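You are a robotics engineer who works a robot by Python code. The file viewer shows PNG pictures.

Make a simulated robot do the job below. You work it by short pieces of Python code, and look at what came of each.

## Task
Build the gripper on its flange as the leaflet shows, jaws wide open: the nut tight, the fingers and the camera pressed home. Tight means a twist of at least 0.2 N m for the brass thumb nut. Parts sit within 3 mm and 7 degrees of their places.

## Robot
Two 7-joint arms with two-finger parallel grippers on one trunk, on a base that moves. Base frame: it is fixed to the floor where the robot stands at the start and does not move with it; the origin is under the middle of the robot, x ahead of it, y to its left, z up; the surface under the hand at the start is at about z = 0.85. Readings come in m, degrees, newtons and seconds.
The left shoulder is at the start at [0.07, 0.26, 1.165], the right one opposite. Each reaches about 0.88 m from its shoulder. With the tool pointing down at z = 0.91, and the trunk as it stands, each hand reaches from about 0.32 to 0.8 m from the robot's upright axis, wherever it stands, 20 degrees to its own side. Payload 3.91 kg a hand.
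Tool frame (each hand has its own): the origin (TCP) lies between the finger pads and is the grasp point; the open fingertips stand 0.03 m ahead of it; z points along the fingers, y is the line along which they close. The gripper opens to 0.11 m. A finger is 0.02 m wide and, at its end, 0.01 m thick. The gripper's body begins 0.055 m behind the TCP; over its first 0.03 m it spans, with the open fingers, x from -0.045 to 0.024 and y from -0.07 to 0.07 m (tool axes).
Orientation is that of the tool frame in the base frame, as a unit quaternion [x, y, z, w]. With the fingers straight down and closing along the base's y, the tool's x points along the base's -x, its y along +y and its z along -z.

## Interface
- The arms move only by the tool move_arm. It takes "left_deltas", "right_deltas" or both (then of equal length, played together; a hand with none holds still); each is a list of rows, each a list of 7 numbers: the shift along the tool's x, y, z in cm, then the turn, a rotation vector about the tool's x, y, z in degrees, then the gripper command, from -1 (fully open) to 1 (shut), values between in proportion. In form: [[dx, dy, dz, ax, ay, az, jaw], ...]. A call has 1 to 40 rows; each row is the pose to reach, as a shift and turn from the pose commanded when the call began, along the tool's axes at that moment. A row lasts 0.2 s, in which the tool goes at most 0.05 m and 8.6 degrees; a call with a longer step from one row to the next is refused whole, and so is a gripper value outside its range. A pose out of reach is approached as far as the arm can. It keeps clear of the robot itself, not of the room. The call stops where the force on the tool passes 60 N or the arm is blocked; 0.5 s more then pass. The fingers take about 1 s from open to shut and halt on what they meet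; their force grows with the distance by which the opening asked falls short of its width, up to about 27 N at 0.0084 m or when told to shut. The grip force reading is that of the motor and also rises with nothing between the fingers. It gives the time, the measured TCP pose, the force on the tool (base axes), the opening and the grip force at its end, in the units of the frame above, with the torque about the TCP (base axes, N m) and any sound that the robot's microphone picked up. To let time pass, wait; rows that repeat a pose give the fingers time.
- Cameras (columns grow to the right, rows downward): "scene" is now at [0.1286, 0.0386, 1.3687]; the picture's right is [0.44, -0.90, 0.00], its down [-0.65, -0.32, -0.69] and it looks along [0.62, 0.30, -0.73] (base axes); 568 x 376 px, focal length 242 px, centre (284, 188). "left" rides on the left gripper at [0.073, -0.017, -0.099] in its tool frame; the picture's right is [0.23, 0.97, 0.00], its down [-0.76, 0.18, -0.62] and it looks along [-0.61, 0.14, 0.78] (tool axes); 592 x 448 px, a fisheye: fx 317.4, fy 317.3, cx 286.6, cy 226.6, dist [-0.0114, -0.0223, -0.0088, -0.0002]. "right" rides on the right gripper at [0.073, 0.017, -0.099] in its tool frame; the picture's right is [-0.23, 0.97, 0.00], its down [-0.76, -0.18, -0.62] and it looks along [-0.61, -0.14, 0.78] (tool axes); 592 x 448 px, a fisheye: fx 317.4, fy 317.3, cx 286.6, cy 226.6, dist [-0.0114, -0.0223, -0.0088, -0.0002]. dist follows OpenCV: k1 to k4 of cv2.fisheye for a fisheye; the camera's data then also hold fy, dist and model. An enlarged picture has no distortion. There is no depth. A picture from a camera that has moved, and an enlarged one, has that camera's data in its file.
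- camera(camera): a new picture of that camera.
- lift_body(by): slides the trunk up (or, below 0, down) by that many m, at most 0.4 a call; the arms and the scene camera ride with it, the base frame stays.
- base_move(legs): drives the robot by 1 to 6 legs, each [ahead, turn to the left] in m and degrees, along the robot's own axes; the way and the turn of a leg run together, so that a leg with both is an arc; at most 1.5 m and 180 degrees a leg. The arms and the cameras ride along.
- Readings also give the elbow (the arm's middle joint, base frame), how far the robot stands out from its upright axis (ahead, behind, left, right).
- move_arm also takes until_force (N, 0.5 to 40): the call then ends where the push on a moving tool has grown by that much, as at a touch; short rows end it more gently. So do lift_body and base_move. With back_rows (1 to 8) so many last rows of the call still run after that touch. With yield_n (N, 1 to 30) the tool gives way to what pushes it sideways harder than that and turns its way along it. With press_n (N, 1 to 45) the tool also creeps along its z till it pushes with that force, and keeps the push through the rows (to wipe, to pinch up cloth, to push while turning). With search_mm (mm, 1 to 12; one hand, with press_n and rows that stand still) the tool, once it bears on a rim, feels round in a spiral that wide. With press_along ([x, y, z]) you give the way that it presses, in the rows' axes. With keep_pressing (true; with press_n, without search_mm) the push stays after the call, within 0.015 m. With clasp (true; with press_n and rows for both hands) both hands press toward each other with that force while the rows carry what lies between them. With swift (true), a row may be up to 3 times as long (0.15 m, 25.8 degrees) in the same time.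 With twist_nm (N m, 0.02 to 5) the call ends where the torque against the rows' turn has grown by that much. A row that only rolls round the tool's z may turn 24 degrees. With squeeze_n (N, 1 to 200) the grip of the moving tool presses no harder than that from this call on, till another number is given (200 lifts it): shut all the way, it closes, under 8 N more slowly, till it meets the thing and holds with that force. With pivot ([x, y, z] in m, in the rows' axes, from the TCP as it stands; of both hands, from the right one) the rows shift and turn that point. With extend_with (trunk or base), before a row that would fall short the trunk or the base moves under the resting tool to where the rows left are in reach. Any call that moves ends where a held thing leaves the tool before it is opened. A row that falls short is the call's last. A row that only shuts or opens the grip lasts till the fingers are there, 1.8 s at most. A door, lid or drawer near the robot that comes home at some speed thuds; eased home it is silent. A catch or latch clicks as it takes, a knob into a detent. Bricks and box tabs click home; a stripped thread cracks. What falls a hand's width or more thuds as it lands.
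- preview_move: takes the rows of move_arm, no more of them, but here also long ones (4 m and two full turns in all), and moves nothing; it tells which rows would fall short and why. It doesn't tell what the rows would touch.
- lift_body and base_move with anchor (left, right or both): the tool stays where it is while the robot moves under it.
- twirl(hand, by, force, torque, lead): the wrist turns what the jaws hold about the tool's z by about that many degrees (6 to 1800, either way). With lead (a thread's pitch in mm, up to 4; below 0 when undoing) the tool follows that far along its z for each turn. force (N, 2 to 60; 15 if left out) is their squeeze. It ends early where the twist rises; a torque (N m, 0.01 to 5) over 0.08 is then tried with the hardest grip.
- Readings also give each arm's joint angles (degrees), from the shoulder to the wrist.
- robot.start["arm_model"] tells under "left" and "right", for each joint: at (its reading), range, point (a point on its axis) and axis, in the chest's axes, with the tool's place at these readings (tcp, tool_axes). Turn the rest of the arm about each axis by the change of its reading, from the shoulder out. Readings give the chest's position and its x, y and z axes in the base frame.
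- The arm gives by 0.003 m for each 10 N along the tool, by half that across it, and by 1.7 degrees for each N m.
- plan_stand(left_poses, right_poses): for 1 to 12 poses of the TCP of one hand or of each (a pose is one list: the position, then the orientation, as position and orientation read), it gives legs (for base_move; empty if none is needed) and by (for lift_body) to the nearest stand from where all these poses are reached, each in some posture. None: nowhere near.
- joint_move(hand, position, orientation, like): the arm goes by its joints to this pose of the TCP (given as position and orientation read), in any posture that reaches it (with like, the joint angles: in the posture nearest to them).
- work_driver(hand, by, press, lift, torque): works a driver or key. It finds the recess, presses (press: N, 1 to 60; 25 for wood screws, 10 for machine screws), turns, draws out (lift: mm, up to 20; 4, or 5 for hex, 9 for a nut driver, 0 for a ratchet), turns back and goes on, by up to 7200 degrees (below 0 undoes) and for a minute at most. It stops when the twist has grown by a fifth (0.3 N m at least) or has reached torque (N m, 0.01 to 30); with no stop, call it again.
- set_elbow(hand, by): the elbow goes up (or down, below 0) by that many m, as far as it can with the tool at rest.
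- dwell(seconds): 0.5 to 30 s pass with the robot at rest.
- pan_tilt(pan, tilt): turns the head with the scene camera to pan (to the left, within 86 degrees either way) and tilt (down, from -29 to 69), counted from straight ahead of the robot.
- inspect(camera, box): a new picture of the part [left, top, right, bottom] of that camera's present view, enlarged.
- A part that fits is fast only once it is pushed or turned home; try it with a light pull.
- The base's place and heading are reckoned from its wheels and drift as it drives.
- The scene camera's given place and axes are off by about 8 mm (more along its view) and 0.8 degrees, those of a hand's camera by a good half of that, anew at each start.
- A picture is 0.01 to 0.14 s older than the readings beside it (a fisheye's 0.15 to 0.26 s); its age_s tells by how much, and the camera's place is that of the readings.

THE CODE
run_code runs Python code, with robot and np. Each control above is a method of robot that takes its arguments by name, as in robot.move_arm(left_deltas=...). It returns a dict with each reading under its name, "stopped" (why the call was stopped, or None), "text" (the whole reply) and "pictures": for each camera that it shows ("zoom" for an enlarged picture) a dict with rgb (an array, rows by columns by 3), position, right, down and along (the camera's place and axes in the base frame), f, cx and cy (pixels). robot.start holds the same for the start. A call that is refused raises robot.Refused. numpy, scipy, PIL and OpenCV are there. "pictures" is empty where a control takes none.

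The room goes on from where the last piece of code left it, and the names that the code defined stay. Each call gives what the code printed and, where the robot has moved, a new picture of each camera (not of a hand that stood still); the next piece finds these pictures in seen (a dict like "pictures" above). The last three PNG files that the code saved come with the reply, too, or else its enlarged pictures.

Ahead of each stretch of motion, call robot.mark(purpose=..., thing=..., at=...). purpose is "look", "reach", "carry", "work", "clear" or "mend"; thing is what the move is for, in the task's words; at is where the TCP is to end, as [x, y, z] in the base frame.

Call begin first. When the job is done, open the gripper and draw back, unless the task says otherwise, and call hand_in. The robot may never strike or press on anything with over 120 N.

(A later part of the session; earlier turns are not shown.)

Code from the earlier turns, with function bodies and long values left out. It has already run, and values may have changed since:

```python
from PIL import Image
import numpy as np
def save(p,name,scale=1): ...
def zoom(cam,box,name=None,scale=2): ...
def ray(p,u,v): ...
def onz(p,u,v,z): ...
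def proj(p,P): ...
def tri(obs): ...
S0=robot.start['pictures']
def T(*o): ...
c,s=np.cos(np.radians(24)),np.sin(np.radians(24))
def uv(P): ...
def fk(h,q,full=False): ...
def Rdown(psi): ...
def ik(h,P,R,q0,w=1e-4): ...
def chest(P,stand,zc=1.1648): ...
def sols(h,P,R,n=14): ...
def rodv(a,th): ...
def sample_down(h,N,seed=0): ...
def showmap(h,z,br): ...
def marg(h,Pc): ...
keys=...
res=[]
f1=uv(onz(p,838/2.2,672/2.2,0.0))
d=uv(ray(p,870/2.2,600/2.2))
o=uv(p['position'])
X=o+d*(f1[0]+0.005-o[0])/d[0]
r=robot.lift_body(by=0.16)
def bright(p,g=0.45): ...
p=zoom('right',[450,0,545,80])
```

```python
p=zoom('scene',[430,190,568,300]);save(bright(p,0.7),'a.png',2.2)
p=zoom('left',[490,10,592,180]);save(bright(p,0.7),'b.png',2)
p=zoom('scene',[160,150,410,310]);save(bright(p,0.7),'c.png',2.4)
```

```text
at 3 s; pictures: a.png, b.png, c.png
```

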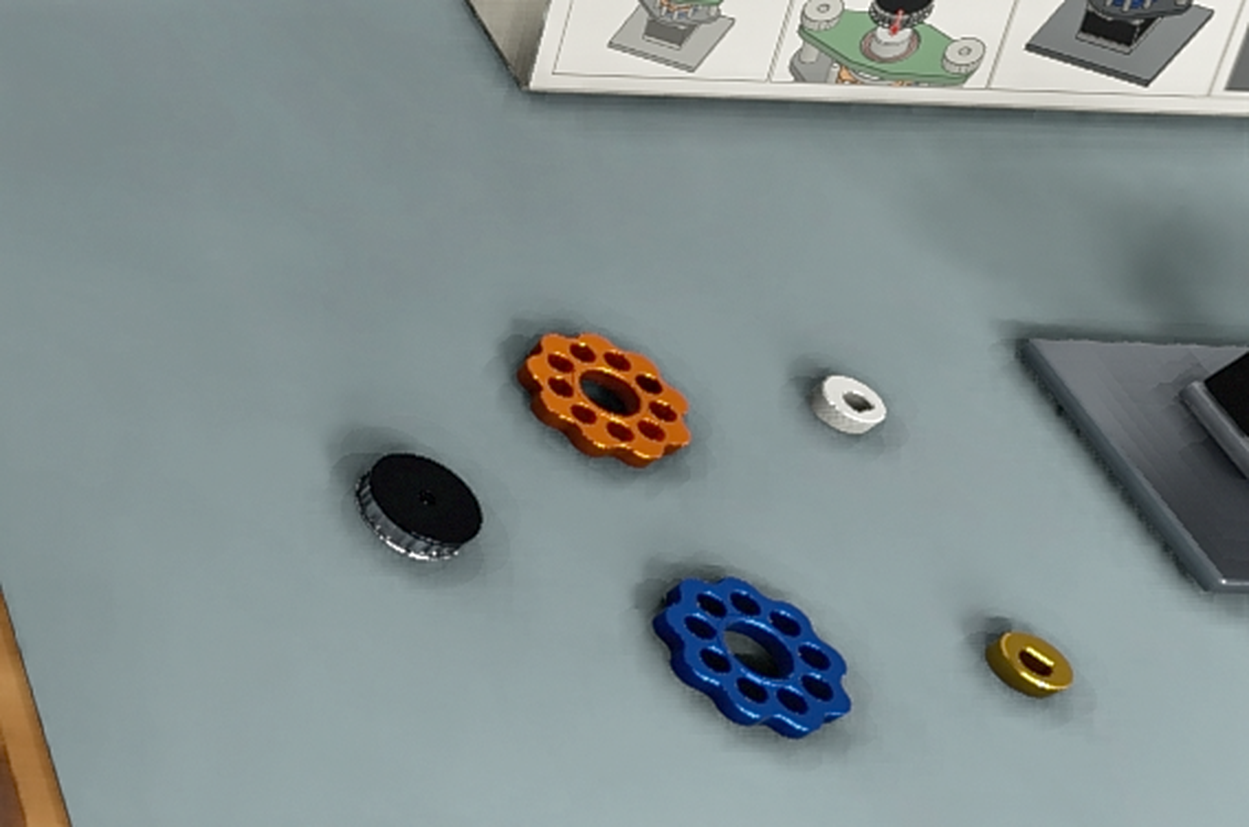

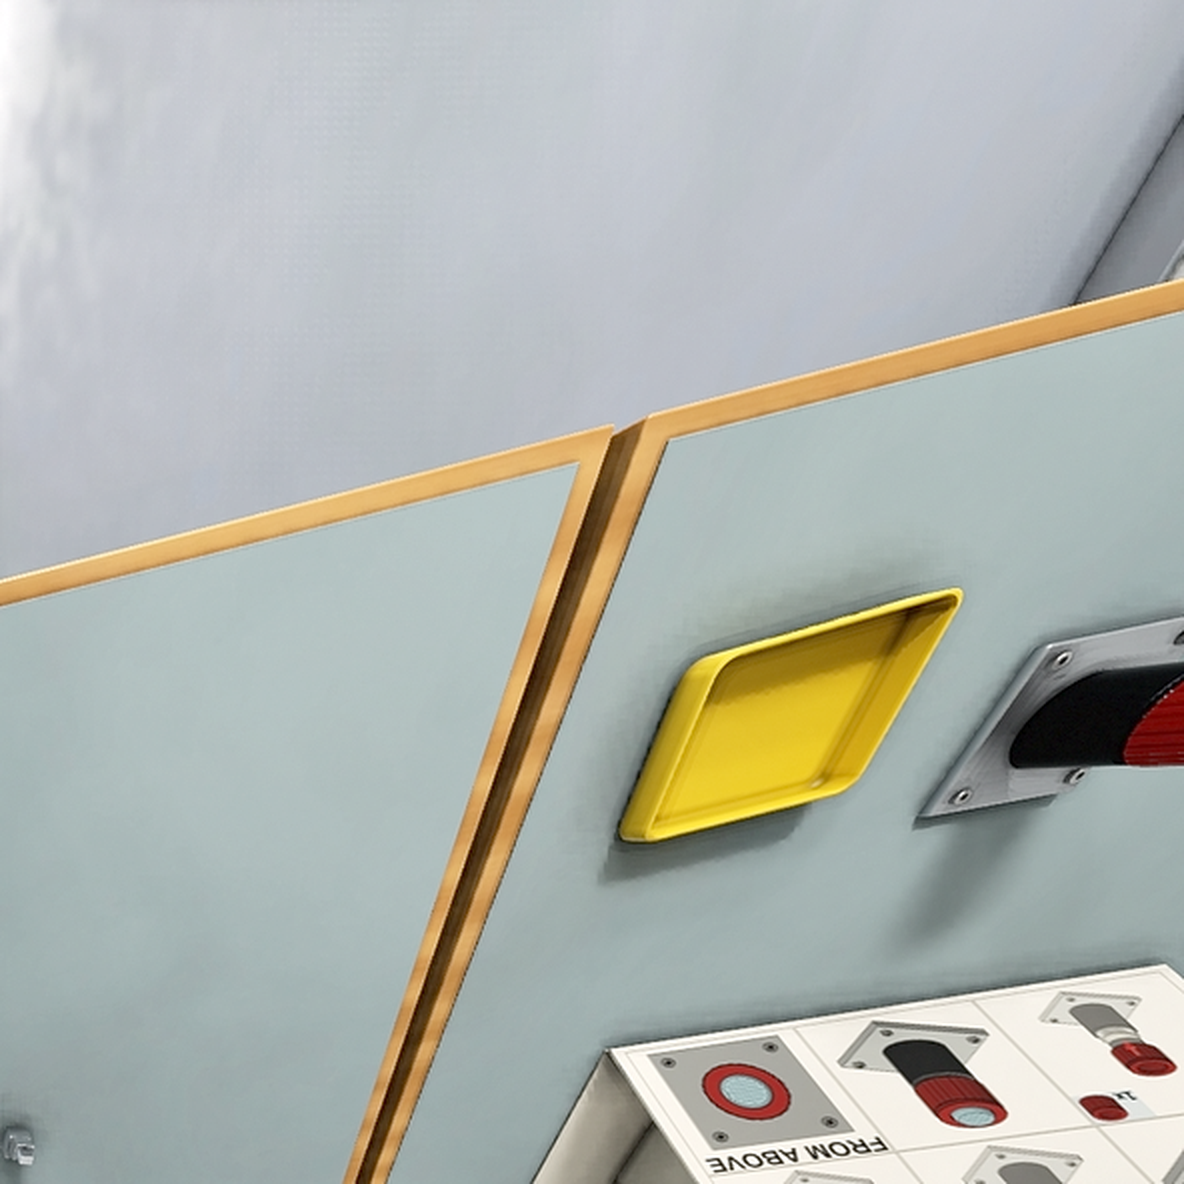

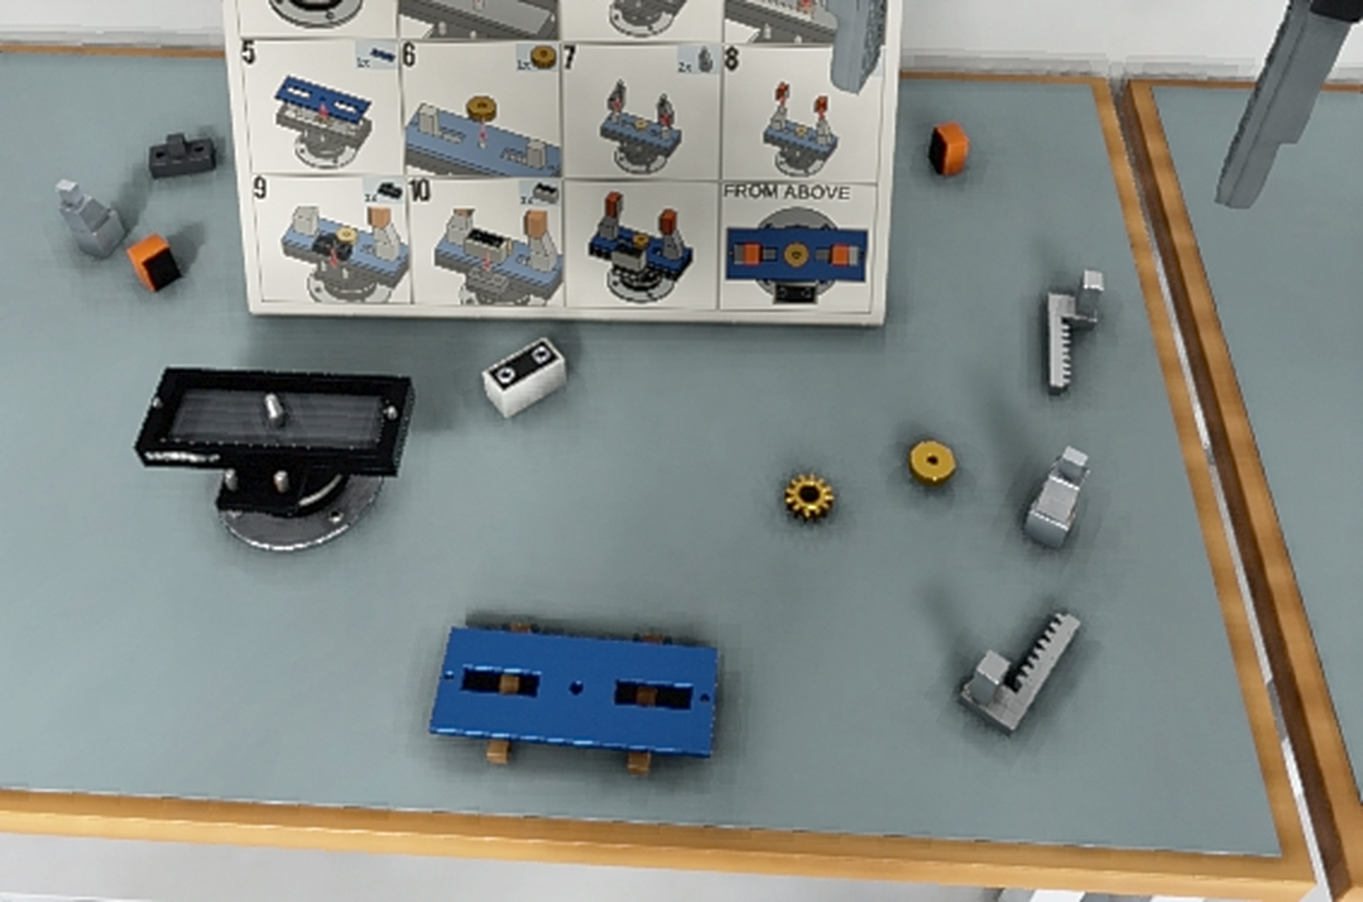

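```python
pl=zoom('left',[260,115,380,300],'a.png',2)
print({a:(b if a!='rgb' else b.shape) for a,b in pl.items()})
for u0,v0,hd in [(0.135,0.22,24),(0.14,0.20,26),(0.14,0.18,28),(0.15,0.22,24),(0.135,0.20,24),(0.14,0.16,31)]:
    st=(u0*c-v0*s,u0*s+v0*c,hd)
    print(u0,v0,hd,np.round(st,3),np.round([marg(h,chest(P,st,1.325)) for h,n,P in keys]))
print([n for h,n,P in keys])
```

```text
{'position': array([0.2929, 0.5015, 1.4266]), 'right': array([-0.2279,  0.9737, -0.0025]), 'down': array([0.7616, 0.1798, 0.6225]), 'along': array([ 0.6066,  0.1401, -0.7825]), 'f': 949.2, 'cx': 186.6, 'cy': 360.7, 'age_s': 0.224, 'rgb': (592, 592, 3)}
0.135 0.22 24 [ 0.034  0.256 24.   ] [13. 24. 20. 16. 26. 14. 13. 23. 19. 22.]
0.14 0.2 26 [ 0.047  0.24  26.   ] [13. 24. 20. 14. 26. 22. 12. 23. 19. 22.]
0.14 0.18 28 [ 0.055  0.221 28.   ] [12. 23. 21. 12. 26. 25. 12. 22. 18. 23.]
0.15 0.22 24 [ 0.048  0.262 24.   ] [13. 23. 19. 15. 26. 20. 10. 23. 21. 22.]
0.135 0.2 24 [ 0.042  0.238 24.   ] [11. 22. 22. 15. 26. 15. 14. 22. 20. 23.]
0.14 0.16 31 [ 0.063  0.203 31.   ] [12. 23. 21.  9. 26. 25. 12. 22. 13. 23.]
['houseL', 'houseR', 'houseC', 'rack1', 'rack2', 'pad2', 'cover', 'pinion', 'brk', 'pad1']
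at 3 s; pictures: a.png
```

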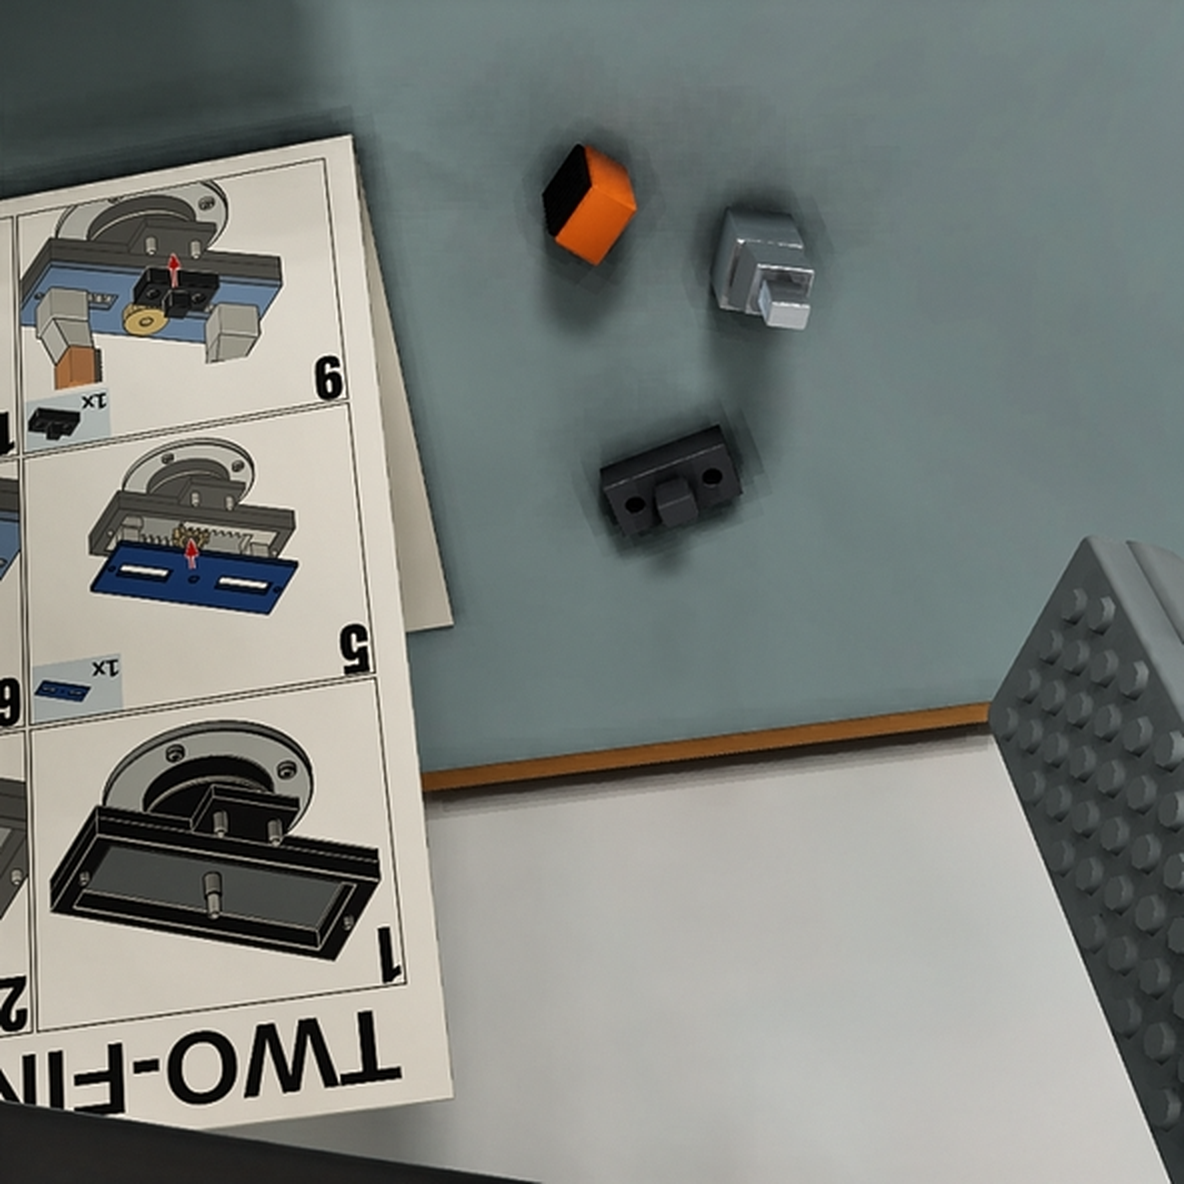

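```python
for n,px in [('frontL',(352,137)),('backL',(453,627)),('edge',(700,745)),('edge2',(430,775))]:
    print(n,uv(onz(pl,px[0]/2,px[1]/2,0.85)))
sc1=robot.camera(camera='scene')['pictures']['scene']
X,e=tri([(pl,453/2,1098/2),(sc1,199,119.5),(S0['scene'],182.5,66.7)]);print('top left',uv(X),e)
X,e=tri([(pl,352/2,137/2),(sc1,206,205),(S0['scene'],191.7,168.6)]);print('bottom left',uv(X),e)
```

```text
frontL [0.692  0.2887 0.85  ]
backL [0.8832 0.2892 0.85  ]
edge [0.9573 0.3751 0.85  ]
edge2 [0.9528 0.2686 0.85  ]
top left [0.8376 0.2891 1.1089] [np.float64(0.003909676380771603), np.float64(0.0046091262747142495), np.float64(0.003002318338019378)]
bottom left [0.6878 0.2887 0.8542] [np.float64(0.002419763225294695), np.float64(0.00807244567379378), np.float64(0.006151629186314726)]
at 3 s; pictures: none, as the robot has not moved
```

```python
p=zoom('scene',[230,252,302,298]);save(bright(p,0.45),'a.png',2.2)
p=zoom('left',[88,5,178,80]);save(bright(p,0.45),'b.png',2)
p=zoom('scene',[120,280,568,376]);save(bright(p,0.8),'c.png',2.4)
```

```text
at 3 s; pictures: a.png, b.png, c.png
```

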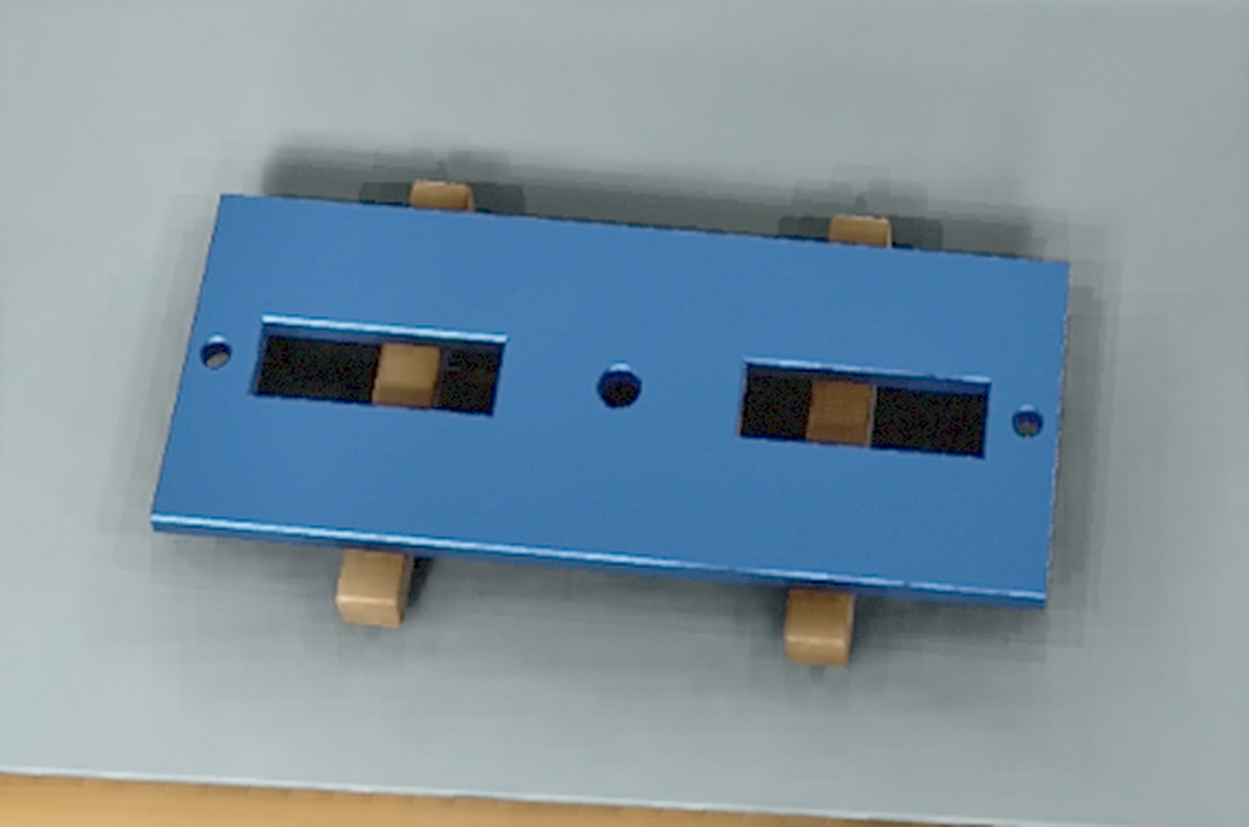

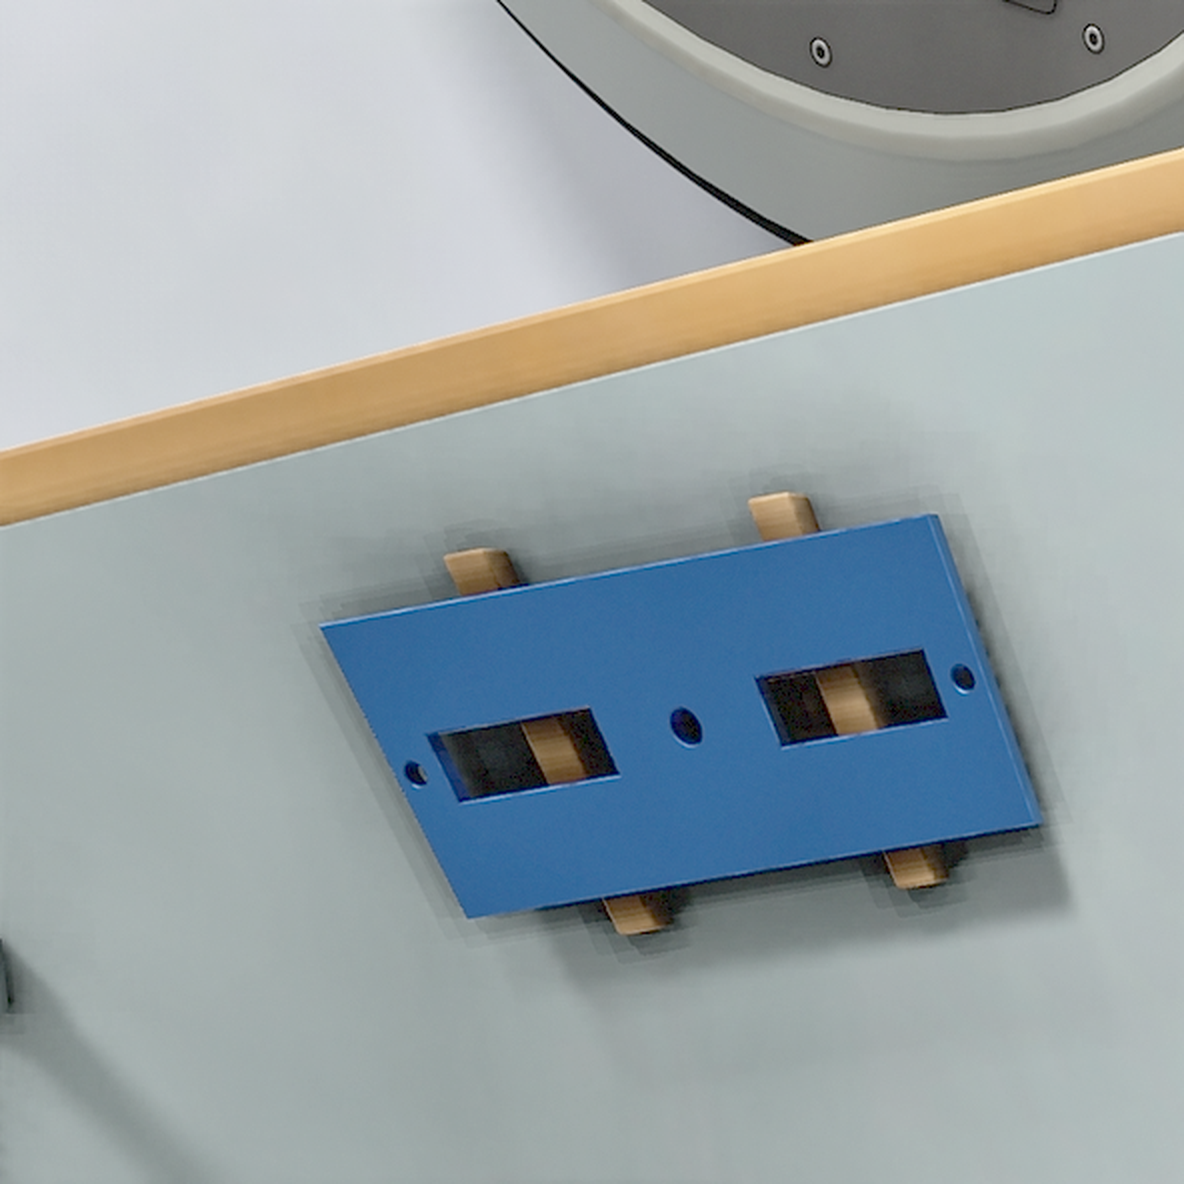

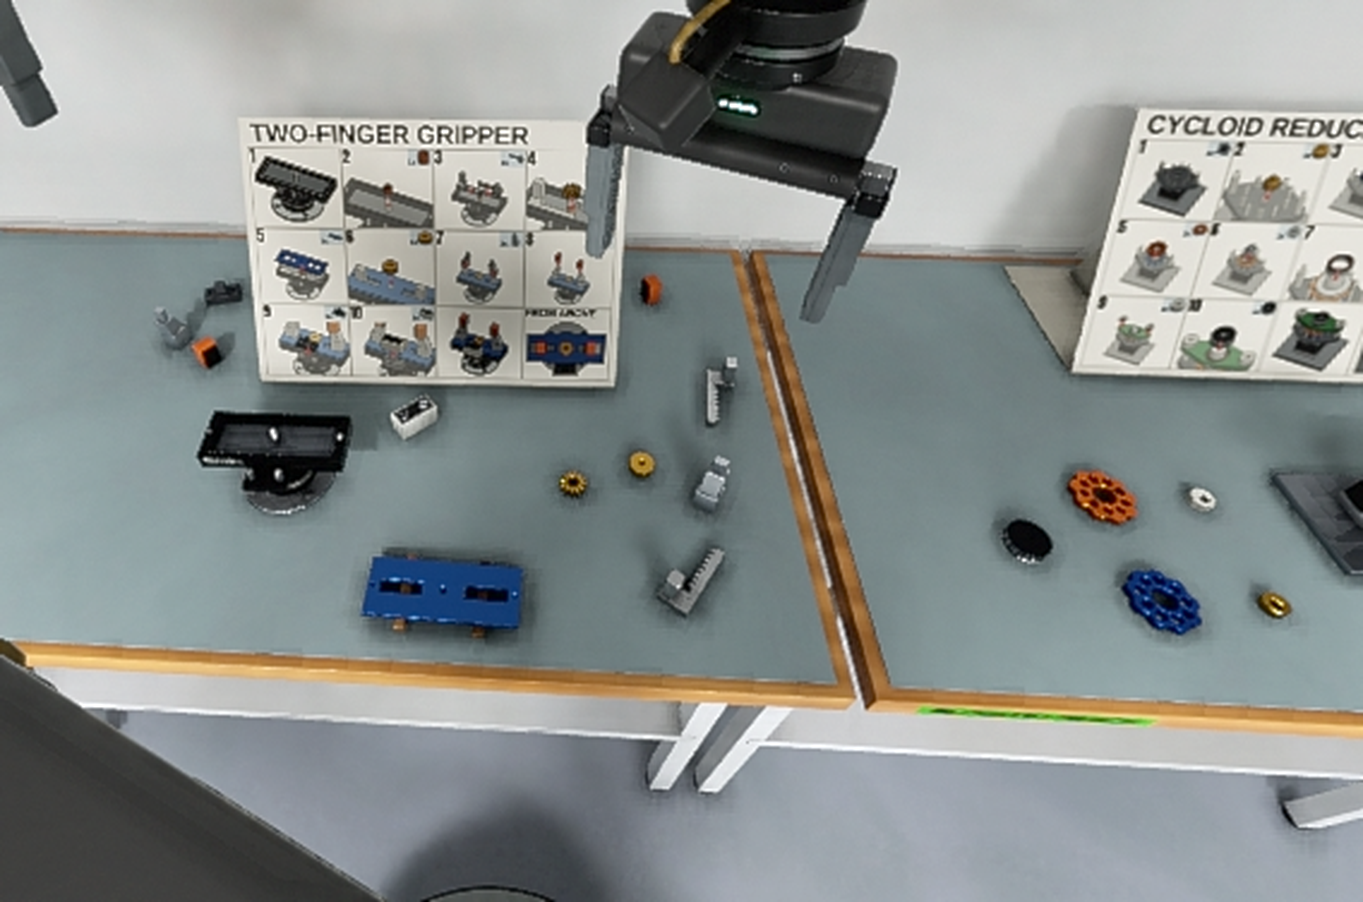

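```python
robot.mark(purpose='reach',thing='the gripper housing on its flange',at=[0.424,0.50,1.28])
r=robot.base_move(legs=[[0,78.7],[0.245,0],[0,-52.7]])
print(r['text'])
r=robot.pan_tilt(pan=0,tilt=58)
print(r['text'])
```

```text
clock: 10.6
left_position: [0.1685, 0.8544, 1.3295]
left_orientation: [-0.214, 0.977, 0.0, 0.0]
left_contact_force: [0.0, 0.8, -0.8]
left_ft_torque: [0.01, -0.02, 0.0]
left_gripper_width: 0.11
left_finger_force: 0.0
left_joint angles: [-1.8, 137.9, 3.8, 109.1, -70.9, 44.9, 119.5]
left_elbow: [-0.0585, 0.7446, 1.6077]
right_position: [0.4342, 0.4847, 1.2824]
right_orientation: [-0.214, 0.977, 0.0, 0.0]
right_contact_force: [-0.3, 0.1, 0.5]
right_ft_torque: [0.03, -0.01, 0.0]
right_gripper_width: 0.1102
right_finger_force: 0.0
right_joint angles: [133.1, -10.3, -106.9, 84.9, -68.0, 44.3, -172.4]
right_elbow: [0.4319, 0.2291, 1.5674]
trunk travel left (down, up): [-0.835, 0.105]
robot x, y, heading: [0.0551, 0.2333, 24.6]
stands out: [0.5, 0.284, 0.59, 0.326]
chest position: [0.0521, 0.2332, 1.3253]
chest axes: [[0.9087, 0.4175, -0.0004], [-0.4175, 0.9087, 0.0001], [0.0004, 0.0001, 1.0]]
head pan, tilt: [26.0, 46.5]
clock: 11.9
left_position: [0.1673, 0.8562, 1.3298]
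left_orientation: [-0.214, 0.977, -0.001, 0.0]
left_contact_force: [0.6, 0.6, 0.8]
left_ft_torque: [-0.01, -0.02, -0.02]
left_gripper_width: 0.11
left_finger_force: 0.1
left_joint angles: [-1.8, 137.9, 3.8, 109.1, -70.9, 44.9, 119.5]
left_elbow: [-0.0585, 0.7446, 1.6077]
right_position: [0.4337, 0.485, 1.2825]
right_orientation: [-0.214, 0.977, 0.0, 0.0]
right_contact_force: [-1.1, 0.2, 0.2]
right_ft_torque: [-0.01, 0.01, -0.01]
right_gripper_width: 0.1102
right_finger_force: 0.1
right_joint angles: [133.0, -10.3, -106.9, 84.9, -68.0, 44.3, -172.4]
right_elbow: [0.4319, 0.2291, 1.5674]
trunk travel left (down, up): [-0.835, 0.105]
robot x, y, heading: [0.055, 0.2333, 24.6]
stands out: [0.5, 0.284, 0.591, 0.326]
chest position: [0.0517, 0.2334, 1.3253]
chest axes: [[0.9086, 0.4177, -0.0002], [-0.4177, 0.9086, -0.0003], [0.0001, 0.0003, 1.0]]
head pan, tilt: [0.0, 58.1]
at 12 s; pictures: scene, right, left
```

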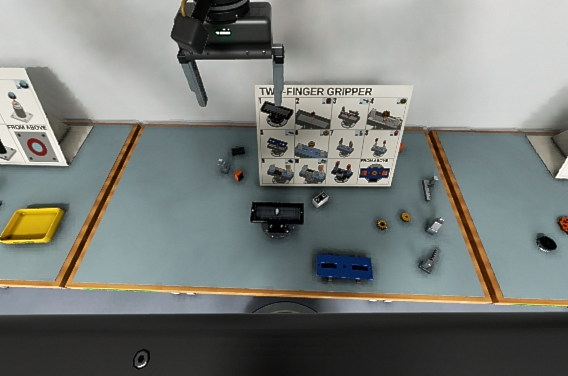

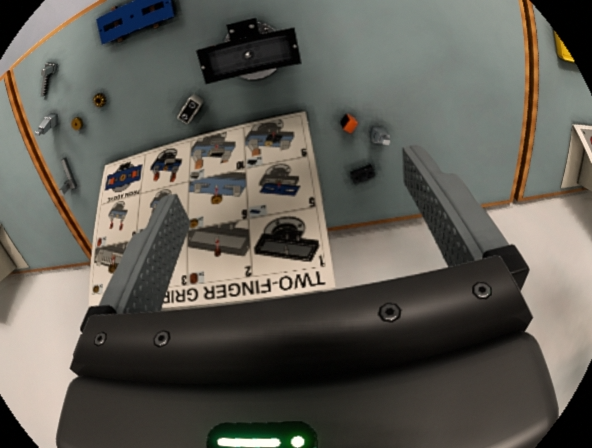

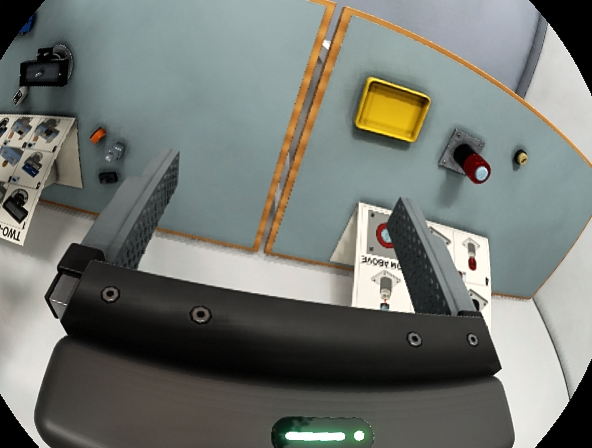

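```python
p=zoom('left',[0,110,130,250]);save(bright(p,0.7),'a.png',2)
p=zoom('scene',[150,250,410,330]);save(bright(p,0.7),'b.png',2.4)
p=zoom('scene',[380,120,480,200]);save(bright(p,0.7),'c.png',2)
```

```text
at 12 s; pictures: a.png, b.png, c.png
```

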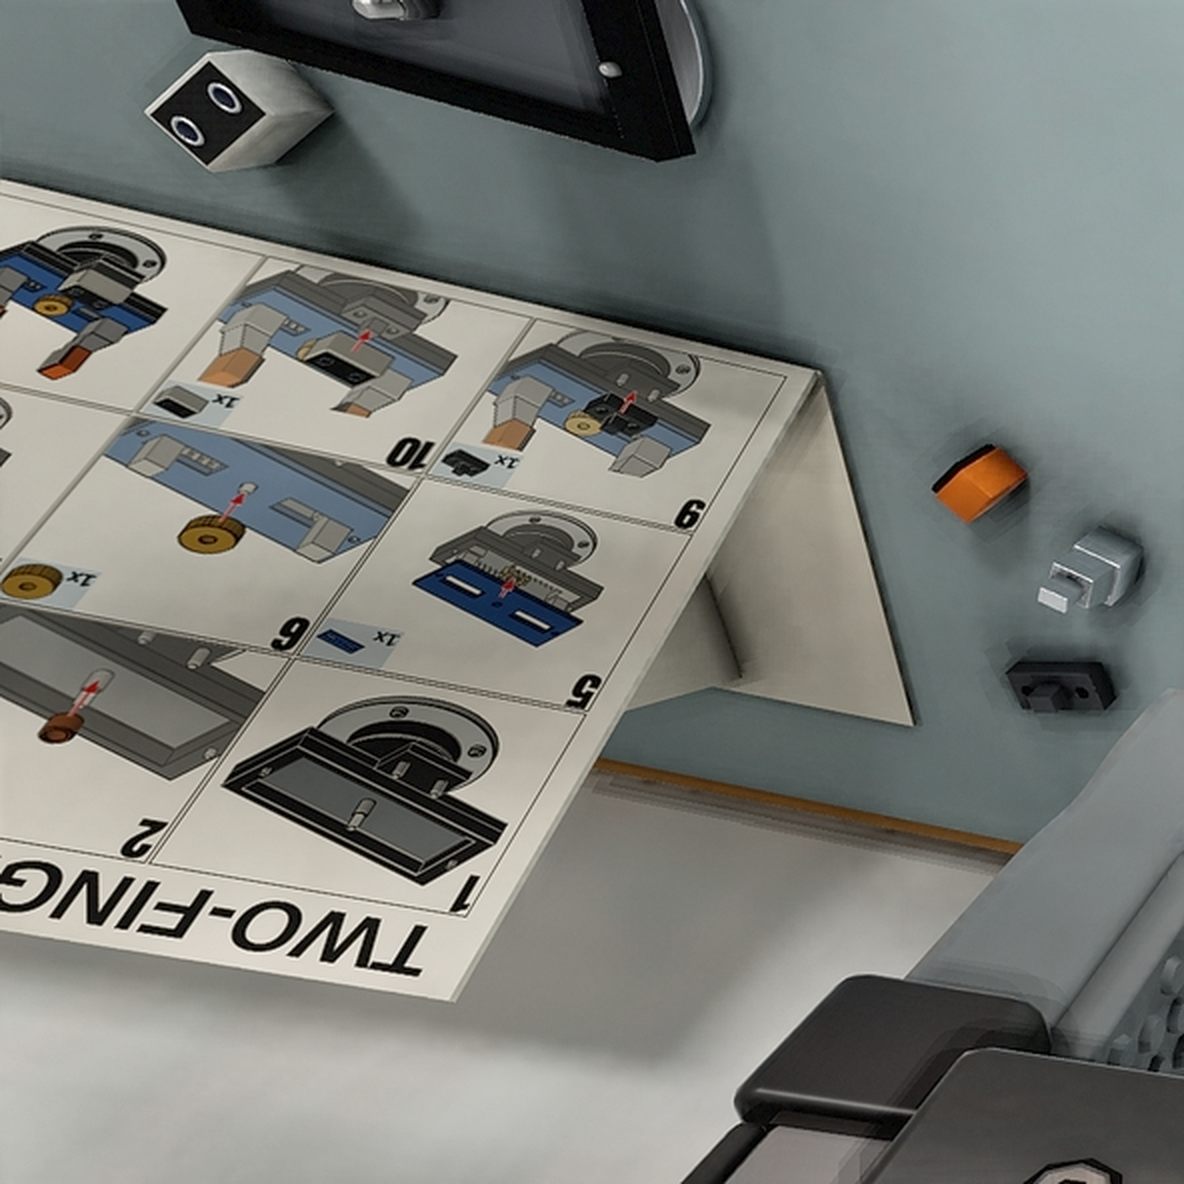

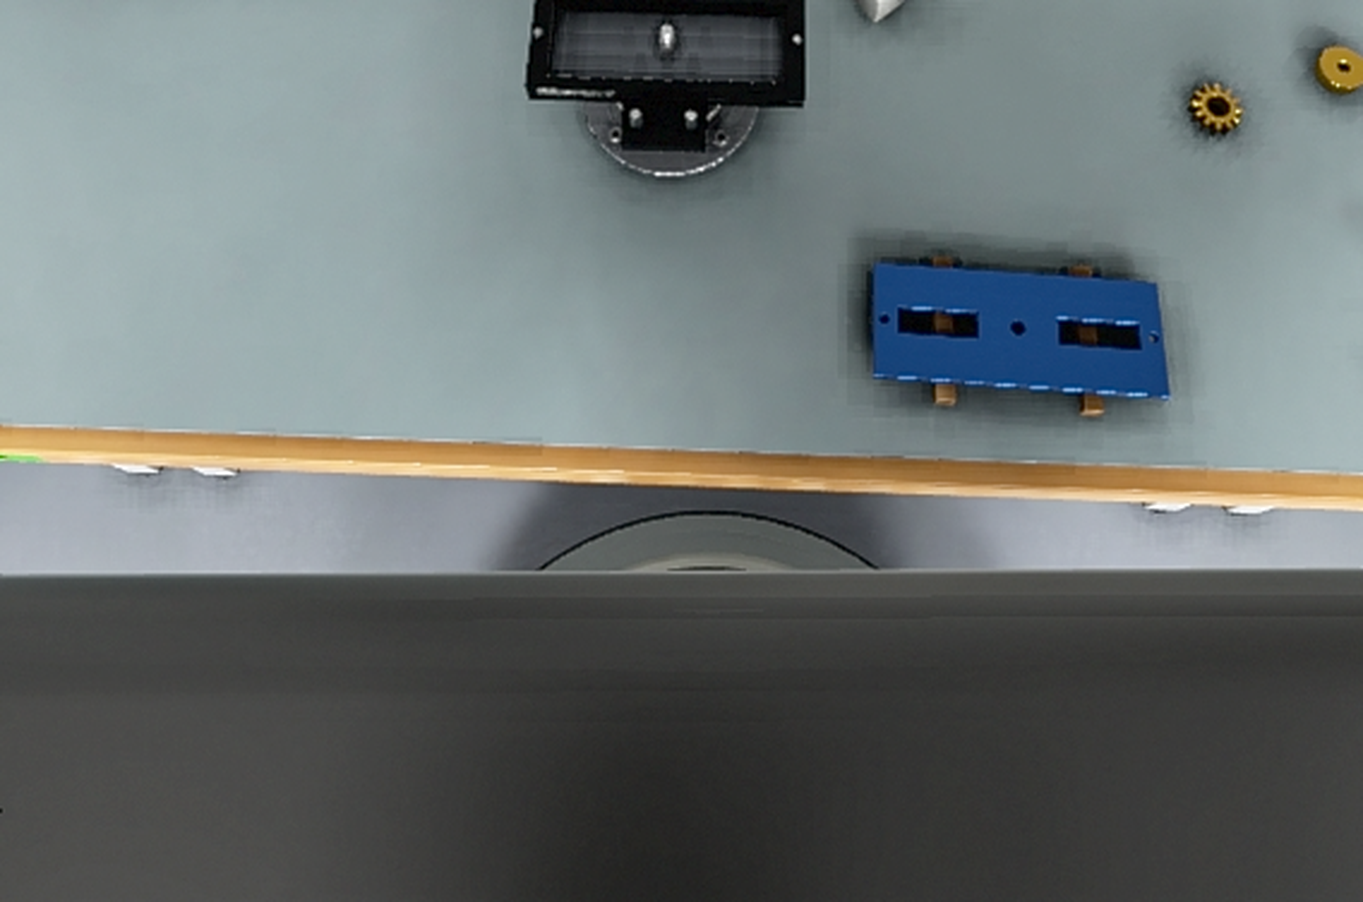

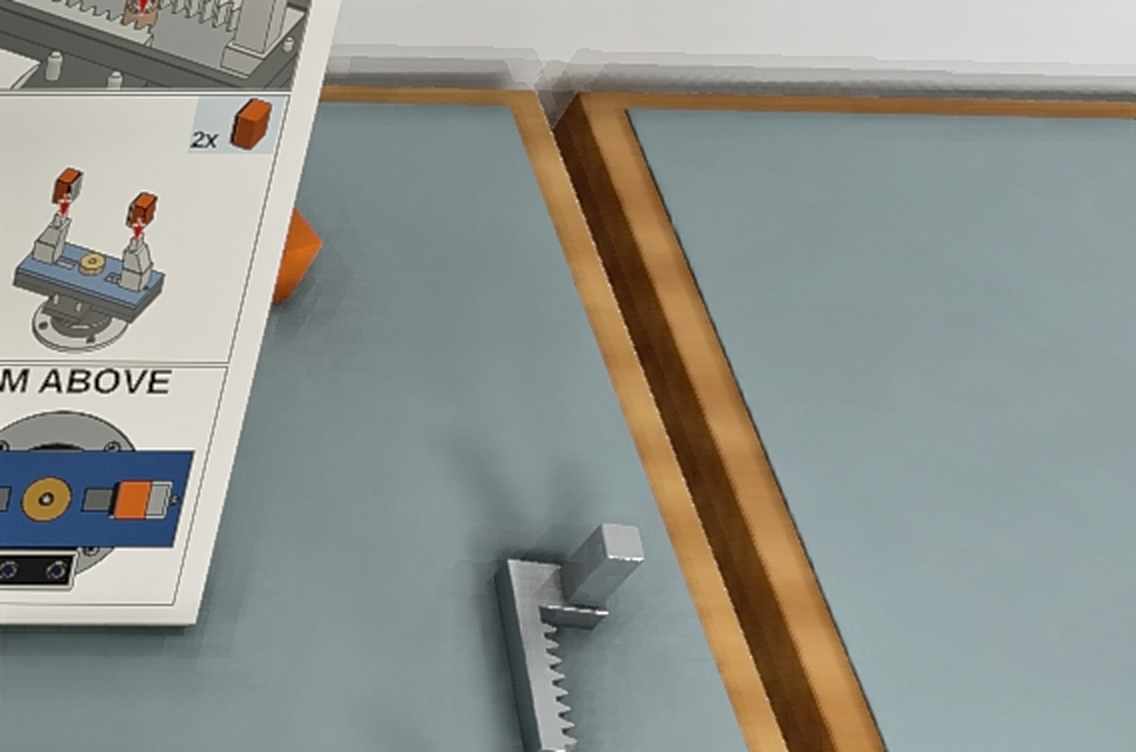

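```python
p=zoom('left',[340,50,560,210]);save(bright(p,0.7),'a.png',2)
p=zoom('left',[60,0,340,260]);save(bright(p,0.7),'b.png',2)
im=Image.fromarray(S0['right']['rgb'][220:380,0:160].astype(np.uint8)).resize((960,960),Image.LANCZOS);im.save('c.png')
```

```text
at 12 s; pictures: a.png, b.png, c.png
```

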